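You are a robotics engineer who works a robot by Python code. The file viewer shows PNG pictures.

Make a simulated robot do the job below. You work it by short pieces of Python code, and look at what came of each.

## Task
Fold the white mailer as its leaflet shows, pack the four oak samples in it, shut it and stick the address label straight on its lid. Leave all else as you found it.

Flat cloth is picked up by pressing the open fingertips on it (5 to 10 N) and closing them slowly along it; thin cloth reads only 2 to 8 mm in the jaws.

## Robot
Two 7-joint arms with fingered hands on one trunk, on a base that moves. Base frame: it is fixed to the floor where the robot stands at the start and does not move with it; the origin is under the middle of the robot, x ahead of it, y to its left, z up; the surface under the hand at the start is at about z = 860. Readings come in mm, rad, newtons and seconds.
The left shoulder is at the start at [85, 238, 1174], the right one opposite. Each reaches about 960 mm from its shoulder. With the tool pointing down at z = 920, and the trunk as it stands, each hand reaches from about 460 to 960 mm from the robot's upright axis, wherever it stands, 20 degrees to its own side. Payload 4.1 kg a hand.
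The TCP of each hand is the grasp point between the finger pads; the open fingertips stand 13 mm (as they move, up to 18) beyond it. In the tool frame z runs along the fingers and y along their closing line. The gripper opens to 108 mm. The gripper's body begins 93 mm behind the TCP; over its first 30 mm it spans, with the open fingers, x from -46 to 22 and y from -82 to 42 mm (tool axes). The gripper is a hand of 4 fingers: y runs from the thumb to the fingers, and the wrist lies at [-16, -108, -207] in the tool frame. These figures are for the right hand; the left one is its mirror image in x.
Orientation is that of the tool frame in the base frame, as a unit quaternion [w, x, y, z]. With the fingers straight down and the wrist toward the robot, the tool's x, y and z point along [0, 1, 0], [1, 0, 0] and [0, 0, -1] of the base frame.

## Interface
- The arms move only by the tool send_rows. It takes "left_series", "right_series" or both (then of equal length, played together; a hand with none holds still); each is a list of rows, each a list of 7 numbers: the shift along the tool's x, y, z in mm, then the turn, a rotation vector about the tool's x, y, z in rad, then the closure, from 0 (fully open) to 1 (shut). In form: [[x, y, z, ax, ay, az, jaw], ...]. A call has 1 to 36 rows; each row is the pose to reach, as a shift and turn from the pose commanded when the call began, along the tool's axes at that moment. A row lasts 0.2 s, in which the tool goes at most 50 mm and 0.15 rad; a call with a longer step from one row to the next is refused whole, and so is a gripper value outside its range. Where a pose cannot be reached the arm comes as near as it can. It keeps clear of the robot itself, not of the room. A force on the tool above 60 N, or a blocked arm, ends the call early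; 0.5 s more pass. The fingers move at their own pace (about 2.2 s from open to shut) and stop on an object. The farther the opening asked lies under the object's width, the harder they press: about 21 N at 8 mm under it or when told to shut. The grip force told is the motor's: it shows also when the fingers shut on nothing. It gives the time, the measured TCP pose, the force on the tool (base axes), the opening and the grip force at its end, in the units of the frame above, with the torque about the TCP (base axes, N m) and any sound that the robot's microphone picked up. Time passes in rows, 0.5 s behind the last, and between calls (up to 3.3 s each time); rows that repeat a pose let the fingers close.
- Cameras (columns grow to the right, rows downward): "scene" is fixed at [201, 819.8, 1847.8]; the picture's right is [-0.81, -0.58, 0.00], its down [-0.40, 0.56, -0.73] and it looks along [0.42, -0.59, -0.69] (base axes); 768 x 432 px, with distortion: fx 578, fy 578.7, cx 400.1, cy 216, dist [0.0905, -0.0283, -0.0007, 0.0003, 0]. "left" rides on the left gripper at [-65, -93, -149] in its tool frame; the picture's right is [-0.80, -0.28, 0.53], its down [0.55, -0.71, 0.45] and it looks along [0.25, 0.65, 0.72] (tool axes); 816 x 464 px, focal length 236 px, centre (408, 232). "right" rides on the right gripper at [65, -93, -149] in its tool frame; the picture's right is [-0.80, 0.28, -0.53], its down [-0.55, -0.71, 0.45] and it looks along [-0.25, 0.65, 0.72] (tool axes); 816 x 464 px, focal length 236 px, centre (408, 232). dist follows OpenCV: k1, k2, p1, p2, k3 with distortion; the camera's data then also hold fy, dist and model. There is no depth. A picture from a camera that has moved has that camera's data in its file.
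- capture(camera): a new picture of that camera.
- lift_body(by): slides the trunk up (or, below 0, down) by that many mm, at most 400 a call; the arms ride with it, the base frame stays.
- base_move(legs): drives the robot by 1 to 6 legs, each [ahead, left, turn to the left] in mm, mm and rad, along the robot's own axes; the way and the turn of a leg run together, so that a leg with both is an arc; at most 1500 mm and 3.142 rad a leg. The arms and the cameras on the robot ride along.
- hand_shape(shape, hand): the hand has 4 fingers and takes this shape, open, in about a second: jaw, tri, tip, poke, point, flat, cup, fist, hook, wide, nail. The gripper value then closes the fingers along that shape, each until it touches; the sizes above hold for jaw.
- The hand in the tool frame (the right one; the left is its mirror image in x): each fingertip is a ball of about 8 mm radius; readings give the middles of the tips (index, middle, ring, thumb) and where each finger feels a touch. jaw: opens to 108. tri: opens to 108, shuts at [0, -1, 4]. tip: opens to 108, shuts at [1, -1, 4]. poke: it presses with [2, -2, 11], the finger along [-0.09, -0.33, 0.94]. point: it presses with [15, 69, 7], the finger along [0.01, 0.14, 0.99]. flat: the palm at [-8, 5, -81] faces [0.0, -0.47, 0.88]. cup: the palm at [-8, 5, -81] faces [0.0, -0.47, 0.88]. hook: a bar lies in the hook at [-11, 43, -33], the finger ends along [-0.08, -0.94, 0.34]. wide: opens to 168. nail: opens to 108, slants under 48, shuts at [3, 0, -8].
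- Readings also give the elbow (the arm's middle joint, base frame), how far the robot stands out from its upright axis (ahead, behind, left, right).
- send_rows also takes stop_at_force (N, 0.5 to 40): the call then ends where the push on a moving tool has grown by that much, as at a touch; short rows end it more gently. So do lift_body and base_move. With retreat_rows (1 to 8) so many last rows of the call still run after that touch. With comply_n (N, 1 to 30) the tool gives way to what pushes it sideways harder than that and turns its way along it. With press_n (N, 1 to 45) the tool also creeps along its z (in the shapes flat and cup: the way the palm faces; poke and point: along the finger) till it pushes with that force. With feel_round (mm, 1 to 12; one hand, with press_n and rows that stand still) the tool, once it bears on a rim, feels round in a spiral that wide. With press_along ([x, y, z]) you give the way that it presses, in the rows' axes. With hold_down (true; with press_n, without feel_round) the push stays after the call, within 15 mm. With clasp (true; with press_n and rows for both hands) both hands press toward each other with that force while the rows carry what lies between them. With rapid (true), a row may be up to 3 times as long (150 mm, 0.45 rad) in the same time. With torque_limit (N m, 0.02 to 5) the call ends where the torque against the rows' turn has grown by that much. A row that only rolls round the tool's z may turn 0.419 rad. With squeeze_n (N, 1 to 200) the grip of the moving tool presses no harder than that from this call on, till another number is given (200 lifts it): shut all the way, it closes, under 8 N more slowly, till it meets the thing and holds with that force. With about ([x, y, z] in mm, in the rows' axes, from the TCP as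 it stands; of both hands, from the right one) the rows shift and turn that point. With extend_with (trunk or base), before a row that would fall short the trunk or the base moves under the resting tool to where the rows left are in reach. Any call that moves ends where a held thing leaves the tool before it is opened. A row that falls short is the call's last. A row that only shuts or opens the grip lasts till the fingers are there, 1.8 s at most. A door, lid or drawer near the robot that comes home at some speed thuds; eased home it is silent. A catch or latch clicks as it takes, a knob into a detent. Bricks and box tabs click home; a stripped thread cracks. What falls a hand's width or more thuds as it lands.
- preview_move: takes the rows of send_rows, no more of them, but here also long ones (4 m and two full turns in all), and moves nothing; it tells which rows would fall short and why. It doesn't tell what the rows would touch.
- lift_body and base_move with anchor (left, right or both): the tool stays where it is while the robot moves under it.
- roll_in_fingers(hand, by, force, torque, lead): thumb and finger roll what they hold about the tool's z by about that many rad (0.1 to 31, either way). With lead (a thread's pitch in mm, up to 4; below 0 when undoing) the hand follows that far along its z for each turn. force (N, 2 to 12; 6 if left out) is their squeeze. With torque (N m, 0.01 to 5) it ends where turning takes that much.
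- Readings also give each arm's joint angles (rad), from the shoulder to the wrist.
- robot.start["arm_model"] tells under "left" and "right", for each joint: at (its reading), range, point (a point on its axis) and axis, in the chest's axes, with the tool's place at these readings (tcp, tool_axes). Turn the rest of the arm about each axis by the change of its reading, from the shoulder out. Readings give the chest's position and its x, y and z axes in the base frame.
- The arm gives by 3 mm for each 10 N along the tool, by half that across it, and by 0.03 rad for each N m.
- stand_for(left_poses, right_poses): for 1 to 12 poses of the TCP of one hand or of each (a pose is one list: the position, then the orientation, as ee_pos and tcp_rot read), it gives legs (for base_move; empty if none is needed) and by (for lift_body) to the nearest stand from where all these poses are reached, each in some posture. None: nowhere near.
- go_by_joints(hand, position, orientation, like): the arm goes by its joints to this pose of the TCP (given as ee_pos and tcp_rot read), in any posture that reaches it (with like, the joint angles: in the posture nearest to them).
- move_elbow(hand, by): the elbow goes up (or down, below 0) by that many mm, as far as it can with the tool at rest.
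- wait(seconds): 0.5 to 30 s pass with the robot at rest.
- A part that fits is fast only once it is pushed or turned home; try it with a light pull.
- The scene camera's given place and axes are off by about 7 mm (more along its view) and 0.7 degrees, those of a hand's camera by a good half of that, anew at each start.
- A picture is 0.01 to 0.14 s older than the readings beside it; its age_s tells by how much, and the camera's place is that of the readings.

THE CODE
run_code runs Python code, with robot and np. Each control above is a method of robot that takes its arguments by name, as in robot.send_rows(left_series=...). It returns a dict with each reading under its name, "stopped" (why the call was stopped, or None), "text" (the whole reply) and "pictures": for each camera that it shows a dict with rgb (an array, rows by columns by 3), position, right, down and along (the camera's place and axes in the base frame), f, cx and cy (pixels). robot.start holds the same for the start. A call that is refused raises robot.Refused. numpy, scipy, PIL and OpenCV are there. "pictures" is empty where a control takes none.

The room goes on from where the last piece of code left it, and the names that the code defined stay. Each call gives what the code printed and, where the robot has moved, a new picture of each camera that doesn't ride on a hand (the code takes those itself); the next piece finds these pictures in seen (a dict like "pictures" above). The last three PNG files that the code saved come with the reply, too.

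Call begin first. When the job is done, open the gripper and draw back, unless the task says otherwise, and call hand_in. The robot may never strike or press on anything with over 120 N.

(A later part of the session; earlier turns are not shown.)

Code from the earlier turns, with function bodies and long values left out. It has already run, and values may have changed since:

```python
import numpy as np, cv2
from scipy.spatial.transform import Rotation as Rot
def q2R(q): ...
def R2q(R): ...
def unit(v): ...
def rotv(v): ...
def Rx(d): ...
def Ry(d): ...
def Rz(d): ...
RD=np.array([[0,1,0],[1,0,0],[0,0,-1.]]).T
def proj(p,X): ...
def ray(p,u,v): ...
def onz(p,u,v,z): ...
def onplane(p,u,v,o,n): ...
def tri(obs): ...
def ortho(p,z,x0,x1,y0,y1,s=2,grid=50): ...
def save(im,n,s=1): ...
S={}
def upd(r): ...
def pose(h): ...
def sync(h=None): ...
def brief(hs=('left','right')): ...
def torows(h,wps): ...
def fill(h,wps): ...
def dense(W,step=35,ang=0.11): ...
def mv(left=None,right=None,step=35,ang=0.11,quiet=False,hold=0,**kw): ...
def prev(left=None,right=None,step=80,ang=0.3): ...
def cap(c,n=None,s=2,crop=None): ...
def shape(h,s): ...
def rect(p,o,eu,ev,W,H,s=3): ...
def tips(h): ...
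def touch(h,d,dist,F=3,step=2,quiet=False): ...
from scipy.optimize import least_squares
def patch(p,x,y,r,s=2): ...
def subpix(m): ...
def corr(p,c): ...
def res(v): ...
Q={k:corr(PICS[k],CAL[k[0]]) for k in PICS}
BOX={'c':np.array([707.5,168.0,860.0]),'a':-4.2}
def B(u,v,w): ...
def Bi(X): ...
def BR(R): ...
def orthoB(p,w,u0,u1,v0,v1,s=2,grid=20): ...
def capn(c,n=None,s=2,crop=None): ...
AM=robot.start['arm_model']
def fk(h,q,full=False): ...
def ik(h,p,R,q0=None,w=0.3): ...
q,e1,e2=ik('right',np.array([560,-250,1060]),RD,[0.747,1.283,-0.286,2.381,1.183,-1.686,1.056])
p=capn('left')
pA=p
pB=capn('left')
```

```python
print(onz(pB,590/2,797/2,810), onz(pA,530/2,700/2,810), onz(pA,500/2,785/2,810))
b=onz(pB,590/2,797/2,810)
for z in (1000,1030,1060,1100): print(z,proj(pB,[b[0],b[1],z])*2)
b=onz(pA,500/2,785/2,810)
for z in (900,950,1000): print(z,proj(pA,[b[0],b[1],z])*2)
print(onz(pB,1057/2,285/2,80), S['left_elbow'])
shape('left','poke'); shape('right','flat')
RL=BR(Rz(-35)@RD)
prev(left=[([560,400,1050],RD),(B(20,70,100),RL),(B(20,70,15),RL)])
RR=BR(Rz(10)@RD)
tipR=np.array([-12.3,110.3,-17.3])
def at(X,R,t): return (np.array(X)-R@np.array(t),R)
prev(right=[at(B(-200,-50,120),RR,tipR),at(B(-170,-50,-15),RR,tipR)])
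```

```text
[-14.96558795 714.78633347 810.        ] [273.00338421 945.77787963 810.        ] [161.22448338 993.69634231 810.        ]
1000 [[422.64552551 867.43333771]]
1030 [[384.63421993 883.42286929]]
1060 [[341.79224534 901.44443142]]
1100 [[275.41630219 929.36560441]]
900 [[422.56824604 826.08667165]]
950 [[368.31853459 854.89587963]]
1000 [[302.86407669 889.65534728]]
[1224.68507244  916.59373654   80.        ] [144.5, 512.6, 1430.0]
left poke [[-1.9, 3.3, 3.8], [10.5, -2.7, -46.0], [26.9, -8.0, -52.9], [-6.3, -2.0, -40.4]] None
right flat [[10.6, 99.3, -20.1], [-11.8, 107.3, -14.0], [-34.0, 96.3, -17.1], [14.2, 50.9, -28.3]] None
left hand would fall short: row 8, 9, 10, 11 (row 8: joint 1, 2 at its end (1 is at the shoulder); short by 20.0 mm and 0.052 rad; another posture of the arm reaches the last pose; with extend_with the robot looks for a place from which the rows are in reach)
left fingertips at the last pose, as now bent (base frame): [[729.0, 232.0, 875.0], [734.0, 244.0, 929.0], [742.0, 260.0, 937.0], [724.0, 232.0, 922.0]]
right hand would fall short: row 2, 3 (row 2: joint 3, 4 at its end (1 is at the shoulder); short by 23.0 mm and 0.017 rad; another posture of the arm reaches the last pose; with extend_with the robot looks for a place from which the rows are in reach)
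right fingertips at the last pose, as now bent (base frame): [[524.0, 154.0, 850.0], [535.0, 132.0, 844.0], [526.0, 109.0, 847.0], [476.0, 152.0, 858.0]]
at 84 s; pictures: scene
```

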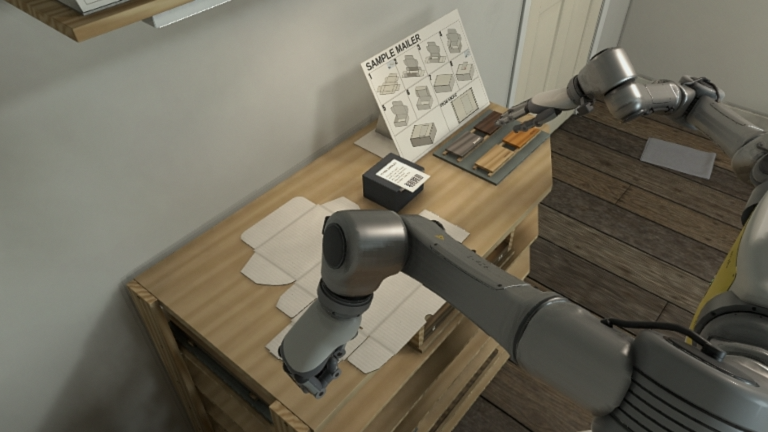

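```python
QN=np.array([0.9,0.9,-0.4,1.7,0.9,-1.3,1.0])
def best(h,p,R,q0=None,show=True):
    rg=np.array(AM[h]['range']); lo,hi=rg[:,0]+0.03,rg[:,1]-0.03
    def f(q):
        P,RR=fk(h,q); m=np.minimum(q-rg[:,0],rg[:,1]-q)
        return np.r_[(P-p),Rot.from_matrix(RR@R.T).as_rotvec()*300,(q-QN)*0.3,np.maximum(0,0.6-m)*4]
    s=least_squares(f,np.clip(QN if q0 is None else q0,lo+1e-3,hi-1e-3),bounds=(lo,hi)); q=s.x
    m=np.minimum(q-rg[:,0],rg[:,1]-q); pts=fk(h,q,True)[2]
    if show: print(h,np.round(q,2),'err',round(np.linalg.norm(s.fun[:3]),1),round(np.linalg.norm(s.fun[3:6])/300,3),'margin',round(m.min(),2),'j',m.argmin()+1,'elbow',np.round(pts[3]),'wrist',np.round(pts[5]))
    return q
def gj(h,p,R,q=None):
    if q is None: q=best(h,np.array(p,float),R)
    r=upd(robot.go_by_joints(hand=h,position=list(map(float,p)),orientation=list(map(float,R2q(R))),like=list(map(float,q)))); sync(h); brief([h]); print(S[h+'_joint angles'],S[h+'_elbow'])
gj('left',[620,400,1050],BR(Rz(-20)@RD))
best('left',B(20,70,15),RL)
for yaw in (0,20,35):
  for pit in (0,15):
    RR=BR(Rz(yaw)@Ry(pit)@RD); print(yaw,pit)
    best('right',*at(B(-175,-60,-15),RR,tipR)); best('right',*at(B(-30,-60,45),RR,tipR))
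```

```text
left [ 0.63  1.23 -0.2   1.98  1.33 -1.41  0.27] err 0.0 0.0 margin 0.53 j 4 elbow [ 245.  578. 1101.] wrist [ 528.  459. 1257.]
left p [ 619.8  400.7 1048.8] F [0.3, 1.4, -0.2] M [0.02, 0.0, 0.02] w 0.1 g 0.1 cmd-err [0. 0. 0.] 0.0
[0.628, 1.251, -0.208, 1.99, 1.351, -1.4, 0.272] [242.3, 581.6, 1106.0]
left [ 0.82  0.81 -0.66  1.62  1.1  -1.15  0.05] err 0.0 0.0 margin 0.86 j 6 elbow [ 354.  463. 1020.] wrist [ 659.  317. 1082.]
0 0
right [ 1.67  0.12 -1.86  2.12  0.87 -1.57  2.57] err 0.0 0.0 margin 0.39 j 4 elbow [ 463. -132. 1189.] wrist [ 310.  133. 1035.]
right [ 1.66  0.31 -1.73  1.89  0.91 -1.42  2.16] err 0.0 0.0 margin 0.58 j 6 elbow [ 474. -199. 1212.] wrist [ 455.  123. 1095.]
0 15
right [ 1.65  0.25 -1.7   2.1   1.11 -1.42  2.35] err 0.0 0.0 margin 0.41 j 4 elbow [ 472. -176. 1203.] wrist [ 367.  129. 1085.]
right [ 1.62  0.35 -1.53  1.79  1.2  -1.42  1.89] err 0.0 0.0 margin 0.59 j 6 elbow [ 476. -218. 1207.] wrist [ 511.  118. 1145.]
20 0
right [ 1.6   0.3  -1.95  2.26  0.57 -1.44  2.29] err 0.0 0.0 margin 0.25 j 4 elbow [ 476. -208. 1182.] wrist [ 319.   58. 1035.]
right [ 1.34  0.47 -1.49  2.01  0.66 -1.43  1.64] err 0.0 0.0 margin 0.5 j 4 elbow [ 465. -294. 1114.] wrist [ 464.   47. 1095.]
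20 15
right [ 1.5   0.39 -1.65  2.21  0.93 -1.43  1.96] err 0.0 0.0 margin 0.3 j 4 elbow [ 475. -246. 1160.] wrist [ 374.   73. 1085.]
right [ 1.45  0.47 -1.39  1.89  1.08 -1.42  1.48] err 0.0 0.0 margin 0.59 j 6 elbow [ 473. -277. 1160.] wrist [ 518.   63. 1145.]
35 0
right [ 1.22  0.49 -1.7   2.3   0.38 -1.45  1.68] err 0.0 0.0 margin 0.21 j 4 elbow [ 449. -316. 1067.] wrist [ 343.    6. 1035.]
right [ 1.05  0.49 -1.17  2.03  0.6  -1.43  1.1 ] err 0.0 0.0 margin 0.48 j 4 elbow [ 426. -332. 1021.] wrist [ 487.   -5. 1095.]
35 15
right [ 1.34  0.48 -1.54  2.25  0.86 -1.43  1.57] err 0.0 0.0 margin 0.26 j 4 elbow [ 464. -299. 1113.] wrist [ 391.   35. 1085.]
right [ 1.33  0.52 -1.26  1.91  1.06 -1.41  1.12] err 0.0 0.0 margin 0.59 j 6 elbow [ 463. -311. 1122.] wrist [ 536.   24. 1145.]
at 86 s; pictures: scene
```

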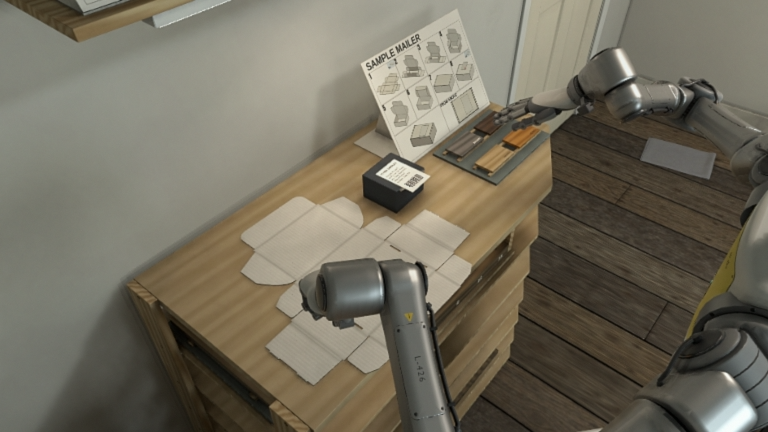

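```python
upd(robot.lift_body(by=110)); sync(); print(S['chest position'])
RL=BR(Rz(-35)@RD)
mv(left=[(B(20,70,100),RL),(B(20,70,22),RL)])
def press(h,N,n=5,**kw):
    r=mv(**{h:[None]*n},press_n=N,**kw); return r
press('left',10,8,hold_down=True)
RR=BR(Rz(22)@Ry(5)@RD)
tipR=np.array(S['right_fingertips'][1])
best('right',*at(B(-175,-60,-15),RR,tipR))
prev(right=[at(B(-170,-200,120),RR,tipR),at(B(-175,-60,40),RR,tipR),at(B(-175,-60,-15),RR,tipR),at(B(-143,-60,-15),RR,tipR)])
```

```text
[4.5, 1.1, 1278.8]
left p [731.8 236.7 882.4] F [0.3, 0.0, 0.9] M [0.01, 0.01, 0.02] w 0.1 g 0.1 cmd-err [ 0.8 -0.4 -0.4] 0.006
  | left joints allow a turn about the tool's z of: [1.222, -2.793]
left p [729.2 238.4 874. ] F [0.2, -2.3, 11.1] M [-0.11, -0.01, 0.01] w 0.1 g 0.0 cmd-err [0. 0. 0.] 0.0
  | left_touch: [[-4.9, 3.8, 12.4], -, -, -] / left joints allow a turn about the tool's z of: [1.222, -2.793]
right [ 1.17  0.31 -1.86  2.06  0.38 -1.45  1.96] err 0.0 0.0 margin 0.45 j 4 elbow [ 440. -257. 1136.] wrist [ 333.   54. 1050.]
right hand would fall short: row 2, 3, 4, 5, 6 (row 2: joint 4, 6 at its end (1 is at the shoulder); short by 42.0 mm and 0.035 rad; another posture of the arm reaches the last pose; with extend_with the robot looks for a place from which the rows are in reach)
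right fingertips at the last pose, as now bent (base frame): [[540.0, 141.0, 851.0], [561.0, 122.0, 847.0], [559.0, 97.0, 853.0], [495.0, 128.0, 862.0]]
at 93 s; pictures: scene
```

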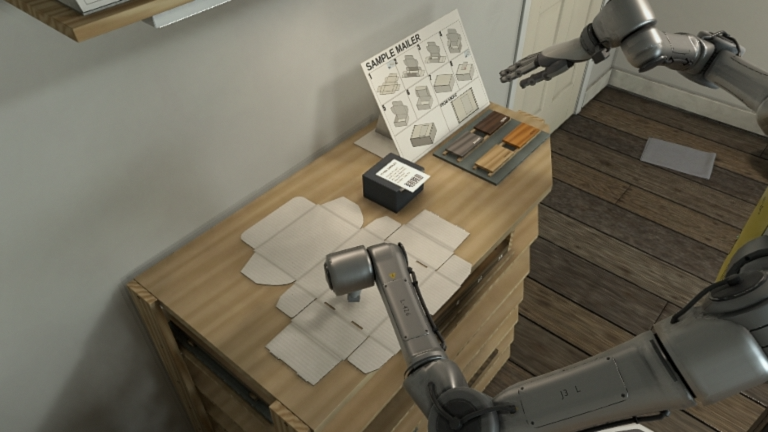

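```python
RR=BR(Rz(22)@Ry(10)@RD)
mv(right=[([560,-200,1060],RD)],quiet=True)
gj('right',*at(B(-165,-70,90),RR,tipR))
prev(right=[at(B(-170,-60,-15),RR,tipR),at(B(-143,-60,-15),RR,tipR),at(B(-143,-60,10),RR,tipR),at(B(-80,-60,55),RR,tipR),at(B(-30,-60,40),RR,tipR)])
```

```text
right [ 1.45  0.42 -1.73  2.26  0.75 -1.43  1.97] err 0.0 0.0 margin 0.26 j 4 elbow [ 472. -264. 1254.] wrist [ 360.   49. 1172.]
right p [423.3  86.2 949.9] F [0.4, 0.2, 0.2] M [-0.02, -0.03, 0.0] w 0.1 g 0.0 cmd-err [0. 0. 0.] 0.0
  | left_touch: [[-4.3, 4.4, 12.1], -, -, -]
[1.422, 0.421, -1.689, 2.271, 0.745, -1.477, 1.953] [470.9, -265.2, 1240.4]
every row is in reach
right fingertips at the last pose, as now bent (base frame): [[652.0, 129.0, 903.0], [672.0, 110.0, 898.0], [671.0, 85.0, 905.0], [607.0, 117.0, 918.0]]
at 97 s; pictures: scene
```

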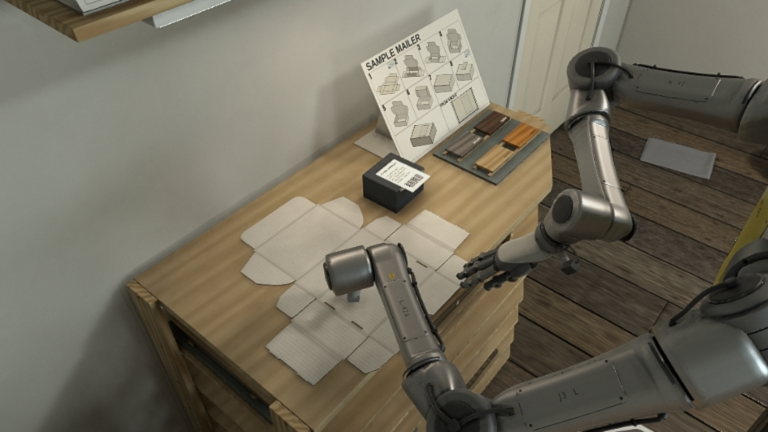

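```python
tipR=np.array(S['right_fingertips'][1])
mv(right=[at(B(-170,-60,20),RR,tipR),at(B(-170,-60,-16),RR,tipR)],step=15,hold=2)
print(np.round(Bi(tips('right')),1))
mv(right=[at(B(-143,-60,-16),RR,tipR)],step=5,stop_at_force=3)
print(np.round(Bi(tips('right')),1))
capn('right'); capn('left');
```

```text
right p [416.7  96.6 844. ] F [-0.1, -0.8, 0.1] M [0.02, -0.01, 0.01] w 0.1 g 0.0 cmd-err [ 1.6 -0.5 -0.7] 0.003
  | left_touch: [[-4.9, 4.8, 11.4], -, -, -] / right joints allow a turn about the tool's z of: [1.396, -3.84]
[[-193.5  -42.4  -10.4]
 [-171.7  -59.6  -15.6]
 [-171.8  -84.7   -8.5]
 [-237.4  -57.5    4.7]]
right p [444.1  94.7 843.2] F [-2.1, 0.3, 0.2] M [-0.02, 0.02, 0.05] w 0.1 g 0.1 cmd-err [ 1.2 -0.6  0.1] 0.003
  | left_touch: [[-4.5, 3.6, 12.1], -, -, -] / right_touch: [-, -, [-37.1, 103.7, -36.7], -] / right joints allow a turn about the tool's z of: [1.396, -4.014]
[[-166.   -42.3  -11.3]
 [-144.2  -59.5  -16.5]
 [-143.6  -84.2   -9.4]
 [-209.9  -57.5    3.8]]
at 102 s; pictures: scene, right.png, left.png
```

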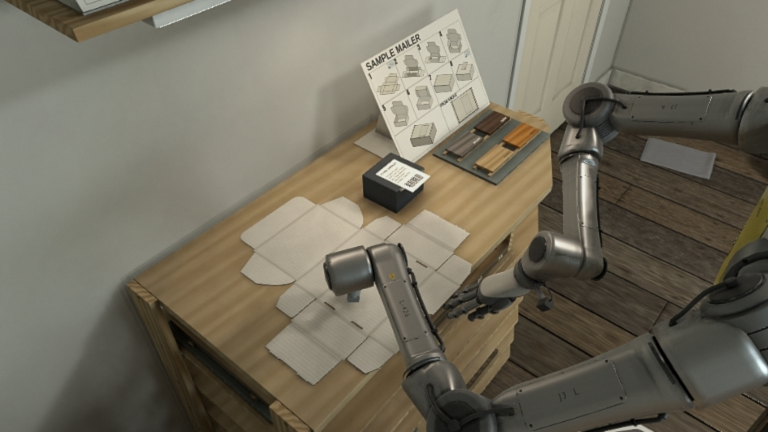

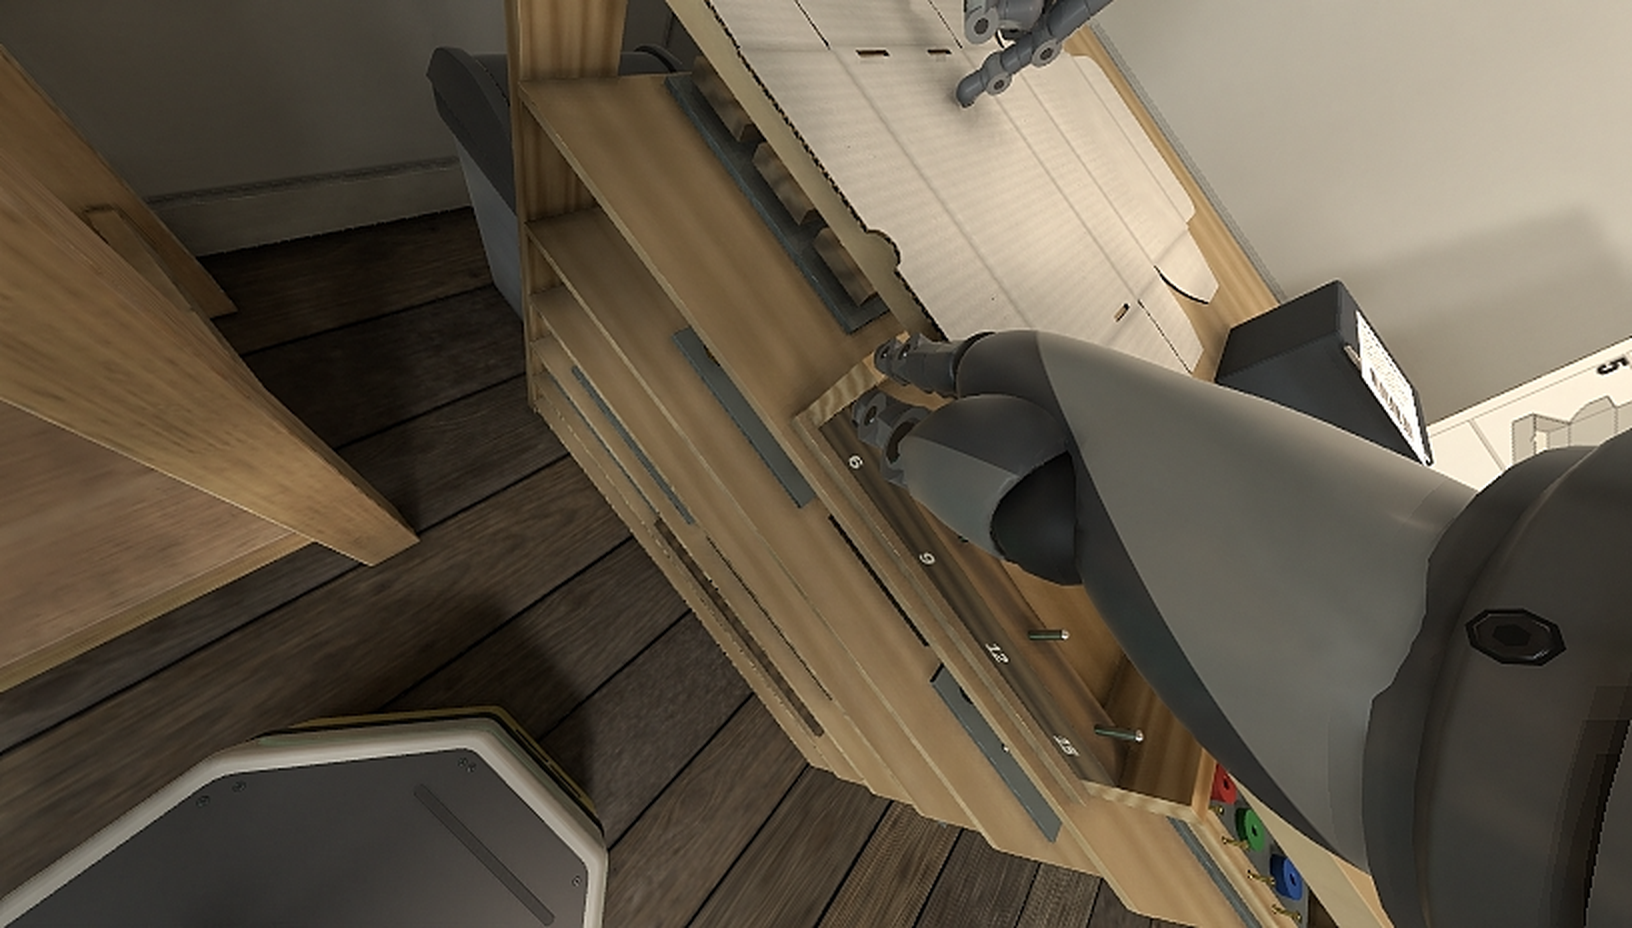

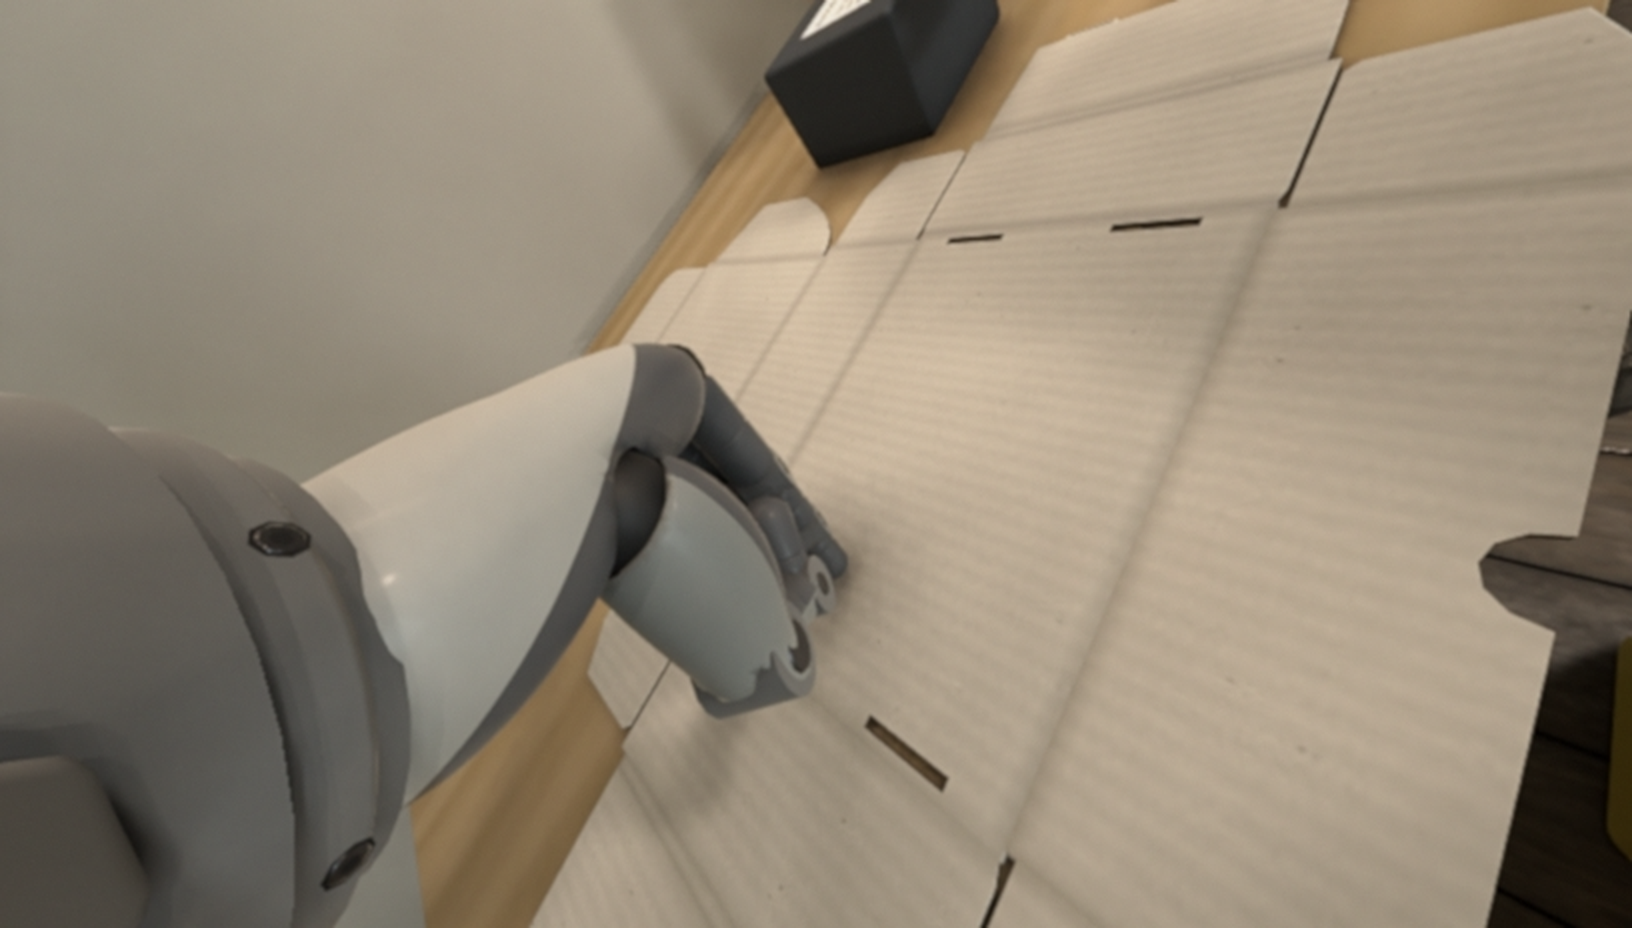

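```python
def touches(h):
    p,R=pose(h); t=S.get(h+'_touch') if (h+'_touch') in S['text'] else None
    if t is None: return None
    return [None if (x is None or isinstance(x,str)) else np.round(Bi(p+R@np.array(x)),1).tolist() for x in t]
print(S['right_fingertips'],S.get('right_touch'),touches('right'))
tipR=np.array(S['right_fingertips'][1])
mv(right=[at(B(-144,-60,-5),RR,tipR),at(B(-143,-60,5),RR,tipR)],step=3)
print(np.round(Bi(tips('right')),1),touches('right'))
capn('right');
```

```text
[[12.2, 100.8, -23.7], [-11.9, 115.3, -21.0], [-35.0, 105.5, -26.5], [14.6, 52.5, -30.4]] [None, None, [-37.1, 103.7, -36.7], None] [None, None, [-142.8, -86.1, 1.0], None]
right p [443.8  93.6 863.5] F [-2.4, -0.9, -1.8] M [0.01, 0.32, -0.03] w 0.1 g 0.0 cmd-err [1.5 0.5 0.8] 0.011
  | left_touch: [[-6.6, -6.4, 8.6], -, -, -] / right_touch: [-, -, [-37.8, 108.2, -32.3], -] / right joints allow a turn about the tool's z of: [1.396, -3.84]
[[-166.1  -43.7    8.3]
 [-144.3  -61.     3. ]
 [-145.6  -85.5    9. ]
 [-209.9  -58.7   23.8]] [None, None, [-139.2, -86.9, 15.3], None]
at 104 s; pictures: scene, right.png
```

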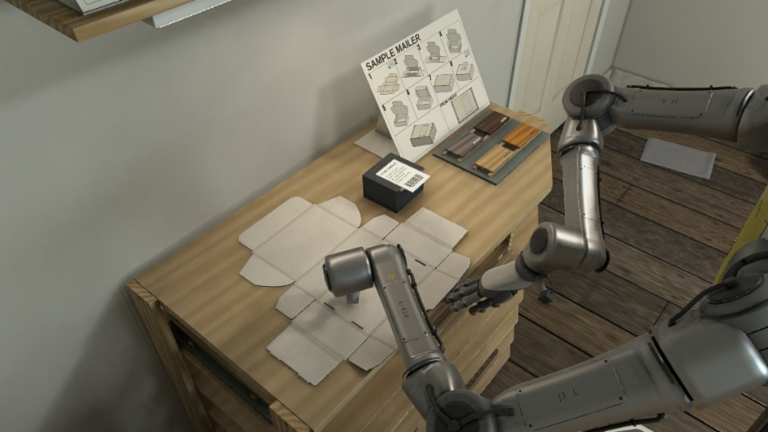

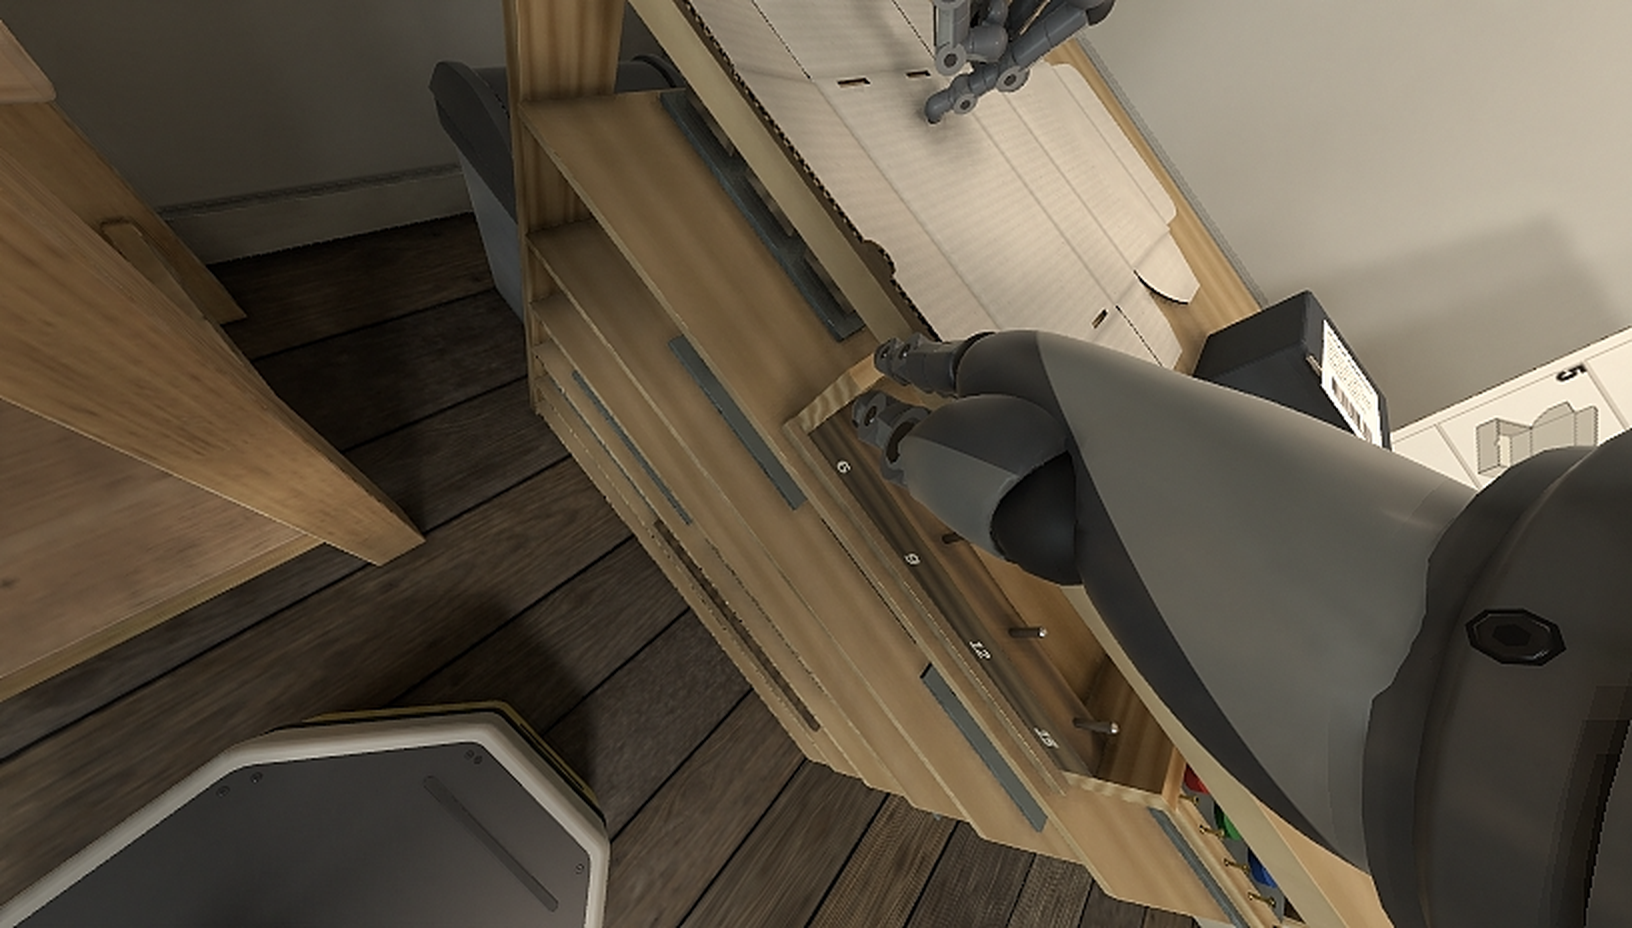

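```python
mv(right=[at(B(-148,-60,-14),RR,tipR),at(B(-175,-60,-14),RR,tipR),at(B(-175,-60,100),RR,tipR)],step=12)
open('lib3.py','w').write('''
def mir(P): return [(u,-v) for u,v in P]
PAN={}
PAN['base']=(None,None,None,[(-74,-116),(-74,116),(74,116),(74,-116)])
PAN['F']=('base',(-74,0),(0,1,0),[(-74,112),(-145,112),(-145,11),(-137,8),(-134,0),(-137,-8),(-145,-11),(-145,-112),(-74,-112)])
PAN['K']=('base',(74,0),(0,-1,0),[(74,112),(145,112),(145,-112),(74,-112)])
ear=[(77,112),(77,178),(81,182),(127,182),(140,158),(143,112)]
for s,n in ((1,'l'),(-1,'r')):
    m=lambda P:[(u,v*s) for u,v in P]
    PAN['EF'+n]=('F',(0,112*s),(s,0,0),m([(-u,v) for u,v in ear]))
    PAN['EK'+n]=('K',(0,112*s),(s,0,0),m(ear))
    PAN['S'+n]=('base',(0,116*s),(s,0,0),m([(-75.5,116),(-75.5,186.5),(75.5,186.5),(75.5,116)]))
    PAN['T'+n]=('S'+n,(0,186.5*s),(s,0,0),m([(-71,186.5),(-71,192.5),(71,192.5),(71,186.5)]))
    PAN['I'+n]=('T'+n,(0,192.5*s),(s,0,0),m([(-71,192.5),(-68,262),(-52,262),(-52,265),(-26,265),(-26,262),(26,262),(26,265),(52,265),(52,262),(68,262),(71,192.5)]))
PAN['L']=('K',(145,0),(0,-1,0),[(145,105),(289,105),(289,-105),(145,-105)])
PAN['U']=('L',(289,0),(0,-1,0),[(289,101),(338,101),(350,95),(355,83),(355,-83),(350,-95),(338,-101),(289,-101)])
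for s,n in ((1,'l'),(-1,'r')):
    PAN['W'+n]=('L',(0,105*s),(s,0,0),[(u,v*s) for u,v in [(147,105),(152,121),(163,136),(183,152),(209,167.5),(262,167.5),(283,105)]])
ANG={k:0.0 for k in PAN if k!='base'}
HZ=2.7
def frames(A=None,box=None):
    A={**ANG,**(A or {})}; box=box or BOX; T={}
    for k,(par,o,ax,poly) in PAN.items():
        if par is None: T[k]=(Rz(box['a']),box['c']+np.array([0,0,HZ]))
        else:
            R,t=T[par]; Ri=rotv(np.array(ax)*np.radians(A[k])); o3=np.array([*o,0.])
            T[k]=(R@Ri,R@(o3-Ri@o3)+t)
    return T
def PP(k,u,v,n=0,A=None,box=None):
    R,t=frames(A,box)[k]; return R@np.array([u,v,n],float)+t
def wires(A=None,box=None):
    T=frames(A,box); out={}
    for k,(par,o,ax,poly) in PAN.items():
        R,t=T[k]; out[k]=np.array([R@np.array([u,v,0.])+t for u,v in poly+[poly[0]]])
    R,t=T['base']
    for i,(su,sv) in enumerate([(1,1),(1,-1),(-1,1),(-1,-1)]):
        out['slot%d'%i]=np.array([R@np.array([u*su,v*sv,0.])+t for u,v in [(24,106),(54,106),(54,111),(24,111),(24,106)]])
    return out
def over(p,n,s=2,crop=None,A=None,box=None,only=None,draw=True,pts=None):
    im=cv2.resize(p['rgb'],None,fx=s,fy=s,interpolation=cv2.INTER_CUBIC)
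    if draw:
      for k,W in wires(A,box).items():
        if only and k not in only: continue
        for a,b in zip(W[:-1],W[1:]):
            uv=(proj(p,np.linspace(a,b,5))+0.5)*s-0.5
            if np.abs(uv).max()<2e4: cv2.polylines(im,[np.round(uv*8).astype(np.int32)],False,(255,0,0),1,cv2.LINE_AA,3)
    if pts is not None:
        for uv in (proj(p,pts)+0.5)*s-0.5: cv2.drawMarker(im,(int(uv[0]),int(uv[1])),(0,255,0),cv2.MARKER_CROSS,12,1)
    if crop: im=im[int(crop[1]*s):int(crop[3]*s),int(crop[0]*s):int(crop[2]*s)]
    im=np.ascontiguousarray(im)
    if n: save(im,n)
    return im
def fit(obs,free,apply=True):
    # obs: (pic,panel,u,v,px,py) in original pixels
    def unpack(x):
        A={};box={'c':BOX['c'].copy(),'a':BOX['a']}
        for k,val in zip(free,x):
            if k=='x': box['c'][0]=val
            elif k=='y': box['c'][1]=val
            elif k=='a': box['a']=val
            else: A[k]=val
        return A,box
    x0=[BOX['c'][0] if k=='x' else BOX['c'][1] if k=='y' else BOX['a'] if k=='a' else ANG[k] for k in free]
    def f(x):
        A,box=unpack(x); return np.ravel([proj(p,PP(k,u,v,0,A,box))[0]-[px,py] for p,k,u,v,px,py in obs])
    s=least_squares(f,x0); print({k:round(float(v),1) for k,v in zip(free,s.x)},'res',np.round(s.fun,1))
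    if apply:
        A,box=unpack(s.x); ANG.update(A); BOX.update(box)
''')
exec(open('lib3.py').read())
mv(left=[(pose('left')[0]+[0,0,25],)],step=10,quiet=True)
mv(left=[(B(-60,200,160),BR(Rz(-30)@RD))],quiet=True)
pl=capn('left',s=0); pr=capn('right',s=0)
save(orthoB(pl,2.7,-170,380,-290,290,2.4,50),'a'); over(pr,'b')
```

```text
right p [411.2  96.2 959. ] F [-0.2, 0.3, 0.4] M [0.01, 0.01, -0.01] w 0.1 g 0.1 cmd-err [2.2 0.3 0.3] 0.001
  | left_touch: [[-6.2, 1.5, 11.0], -, -, -] / right joints allow a turn about the tool's z of: [1.222, -1.222]
at 111 s; pictures: scene, a.png, b.png
```

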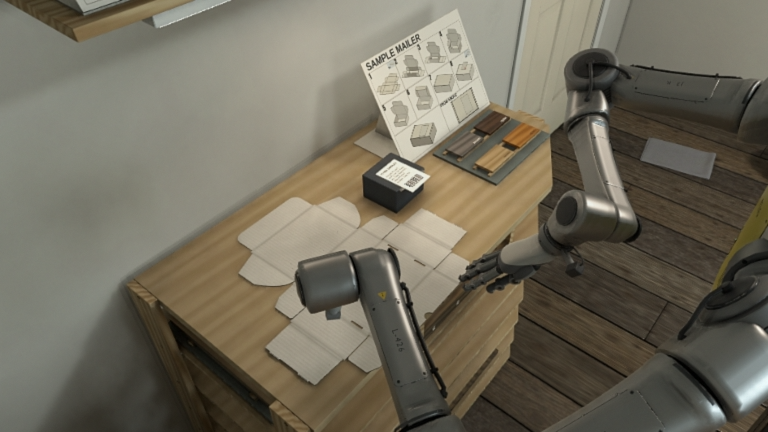

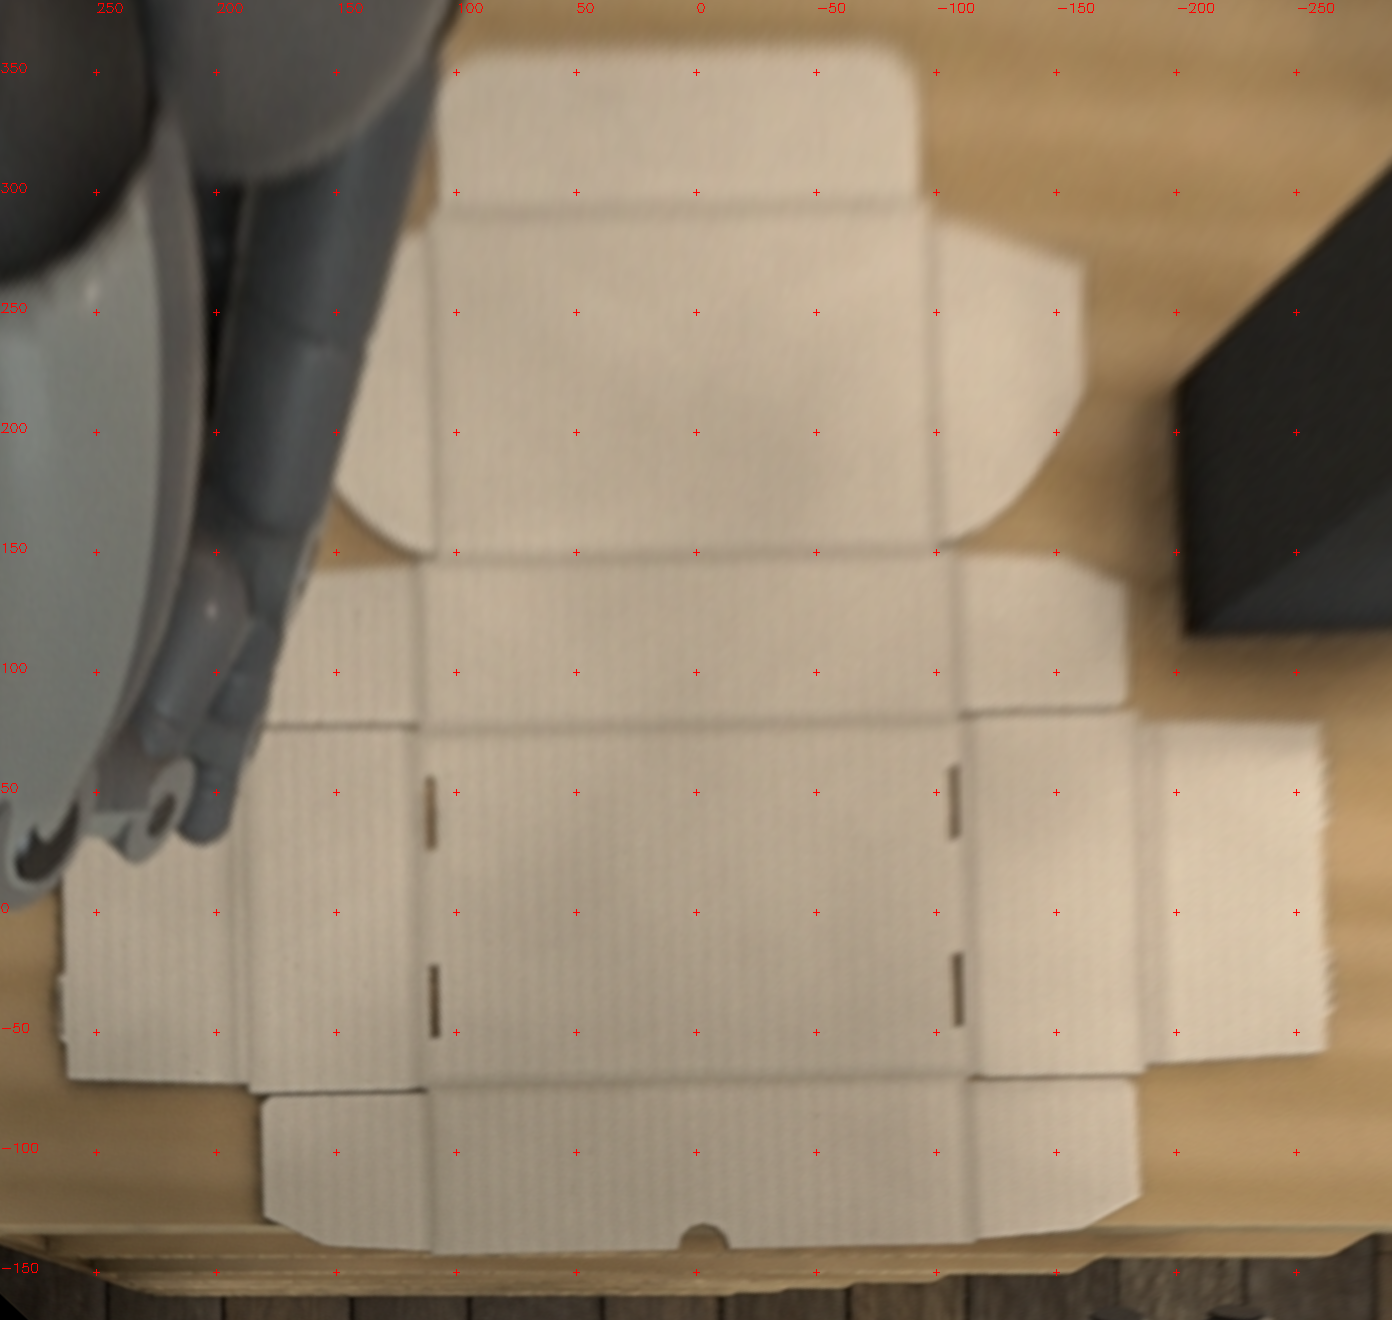

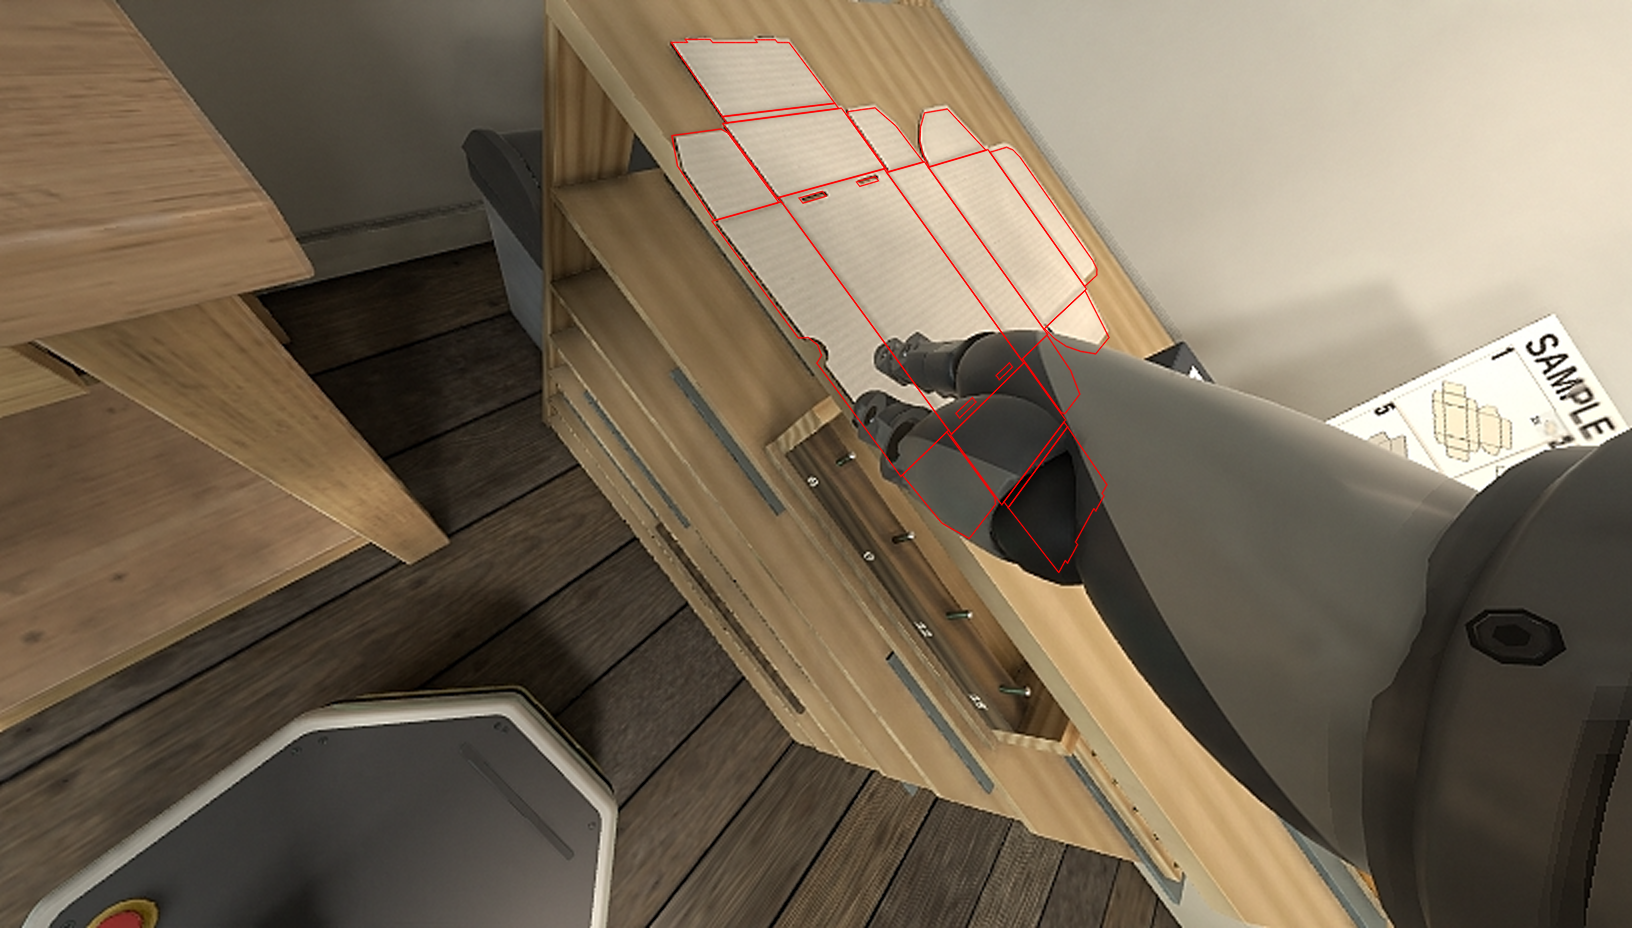

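```python
BOX['c']=B(4.5,1.0,0); BOX['a']+=1.3
TAB={'c':np.array([707.5,168.0,860.0]),'a':-4.2}
shape('left','jaw')
RL=BR(Rz(-80)@RD)
best('left',B(25,10,15),RL)
prev(left=[(B(25,10,100),RL),(B(25,10,22),RL),(B(0,10,15),RL)])
mv(left=[(B(25,10,100),RL),(B(25,10,22),RL)])
press('left',6,6); print(np.round(Bi(tips('left')),1),touches('left'))
```

```text
left jaw [[-6.9, 59.4, 4.1], [10.3, 53.2, 3.5], [28.3, 53.0, 1.6], [7.1, -58.1, 3.3]] None
left [ 0.9   0.48 -0.54  1.06  1.37 -1.36 -1.05] err 0.0 0.0 margin 0.65 j 6 elbow [ 403.  352. 1097.] wrist [ 740.  287. 1082.]
every row is in reach
left fingertips at the last pose, as now bent (base frame): [[711.0, 121.0, 864.0], [729.0, 124.0, 864.0], [745.0, 130.0, 867.0], [711.0, 241.0, 866.0]]
left p [736.4 179.6 875. ] F [-1.3, 1.3, 1.3] M [-0.11, -0.02, 0.01] w 104.8 g 0.1 cmd-err [ 1.1 -2.2  7. ] 0.005
  | left_touch: [-, [14.3, 64.0, 11.3], -, -] / left joints allow a turn about the tool's z of: [0.349, -2.094]
left p [736.9 180.6 874.9] F [0.3, 1.2, 5.1] M [-0.34, -0.07, 0.01] w 104.8 g 0.0 cmd-err [0. 0. 0.] 0.0
  | left_touch: [-, [11.2, 64.4, 12.9], -, -] / left joints allow a turn about the tool's z of: [0.349, -2.094]
[[ 27.2 -48.4  11.5]
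 [ 45.  -45.6  11.3]
 [ 61.5 -44.   15.2]
 [ 20.5  74.3  11.9]] [None, [46.4, -48.4, 2.4], None, None]
at 116 s; pictures: scene
```

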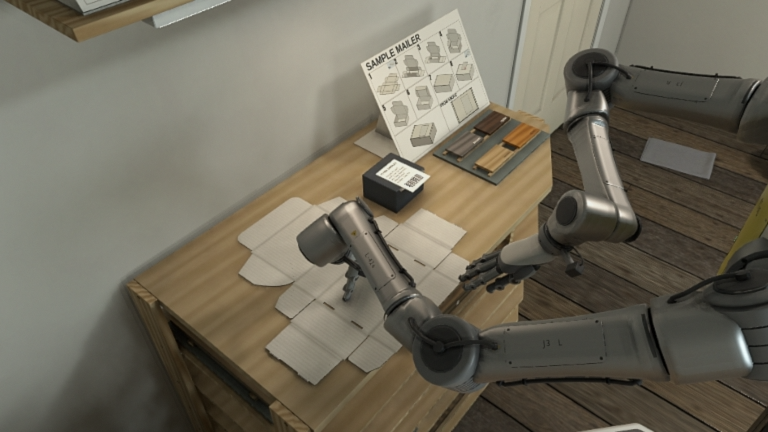

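```python
src=open('lib2.py').read()
src=src.replace("    if not quiet: brief(hs)\n    return r\ndef prev","    if not quiet: brief(hs)\n    for h in hs:\n        if (h+'_touch') not in S['text'] and np.linalg.norm(S[h+'_force'])<2.0: sync(h)\n    return r\ndef prev")
src=src.replace("S={}\nJAW={'left':0.0,'right':0.0}\nCMD={}\n","")
open('lib2.py','w').write(src); exec(src); sync()
p,R=pose('left')
mv(left=[(p,R@Rx(-0.8)),None,None,None,None],press_n=12); print(np.round(Bi(tips('left')),1),touches('left'))
```

```text
left p [735.6 179.5 873.4] F [-1.3, 2.5, 12.1] M [-0.57, -0.2, -0.01] w 104.4 g 0.1 cmd-err [0. 0. 0.] 0.0
  | left_touch: [-, [10.5, 64.2, 12.4], -, [7.0, -61.7, 9.5]] / left joints allow a turn about the tool's z of: [0.349, -2.094]
[[ 25.9 -49.6  11.3]
 [ 43.7 -46.9  11.2]
 [ 60.1 -45.2  15.2]
 [ 19.2  74.8   9.5]] [None, [44.4, -49.7, 2.9], None, [19.3, 73.7, 2.2]]
at 118 s; pictures: scene
```

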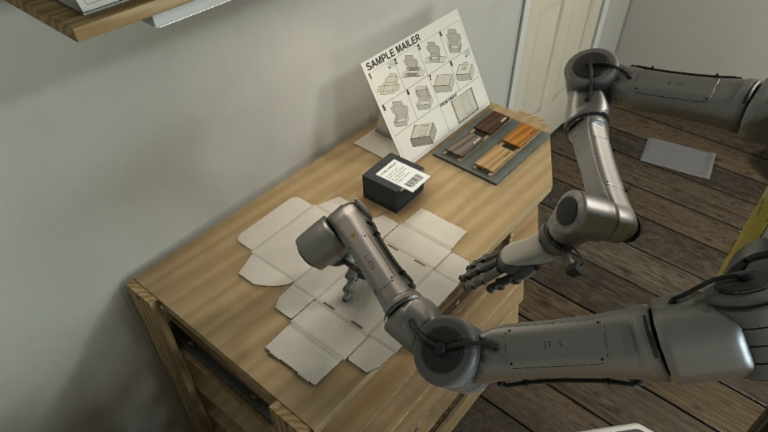

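```python
p,R=pose('left')
mv(left=[(p+BR(np.eye(3))@[-24,0,0],R@Rx(-0.5))],step=3,hold=2,press_n=8); print(np.round(Bi(tips('left')),1),touches('left'))
pl=capn('left',s=0); pr=capn('right',s=0)
save(orthoB(pl,2.7,-200,200,-290,290,2.4,50),'a'); over(pr,'b')
```

```text
left p [713.4 180.7 873.8] F [3.0, -0.9, 8.6] M [-0.18, -0.15, -0.02] w 102.0 g 0.1 cmd-err [0. 0. 0.] 0.0
  | left_touch: [-, [12.3, 64.6, 14.0], -, [5.1, -64.3, 9.8]] / left joints allow a turn about the tool's z of: [0.698, -1.92]
[[  4.  -49.5  11.5]
 [ 20.1 -45.9  11.4]
 [ 38.3 -44.9  15.2]
 [ -2.   70.   11. ]] [None, [24.4, -49.6, 1.4], None, [-5.6, 76.0, 2.5]]
at 120 s; pictures: scene, a.png, b.png
```

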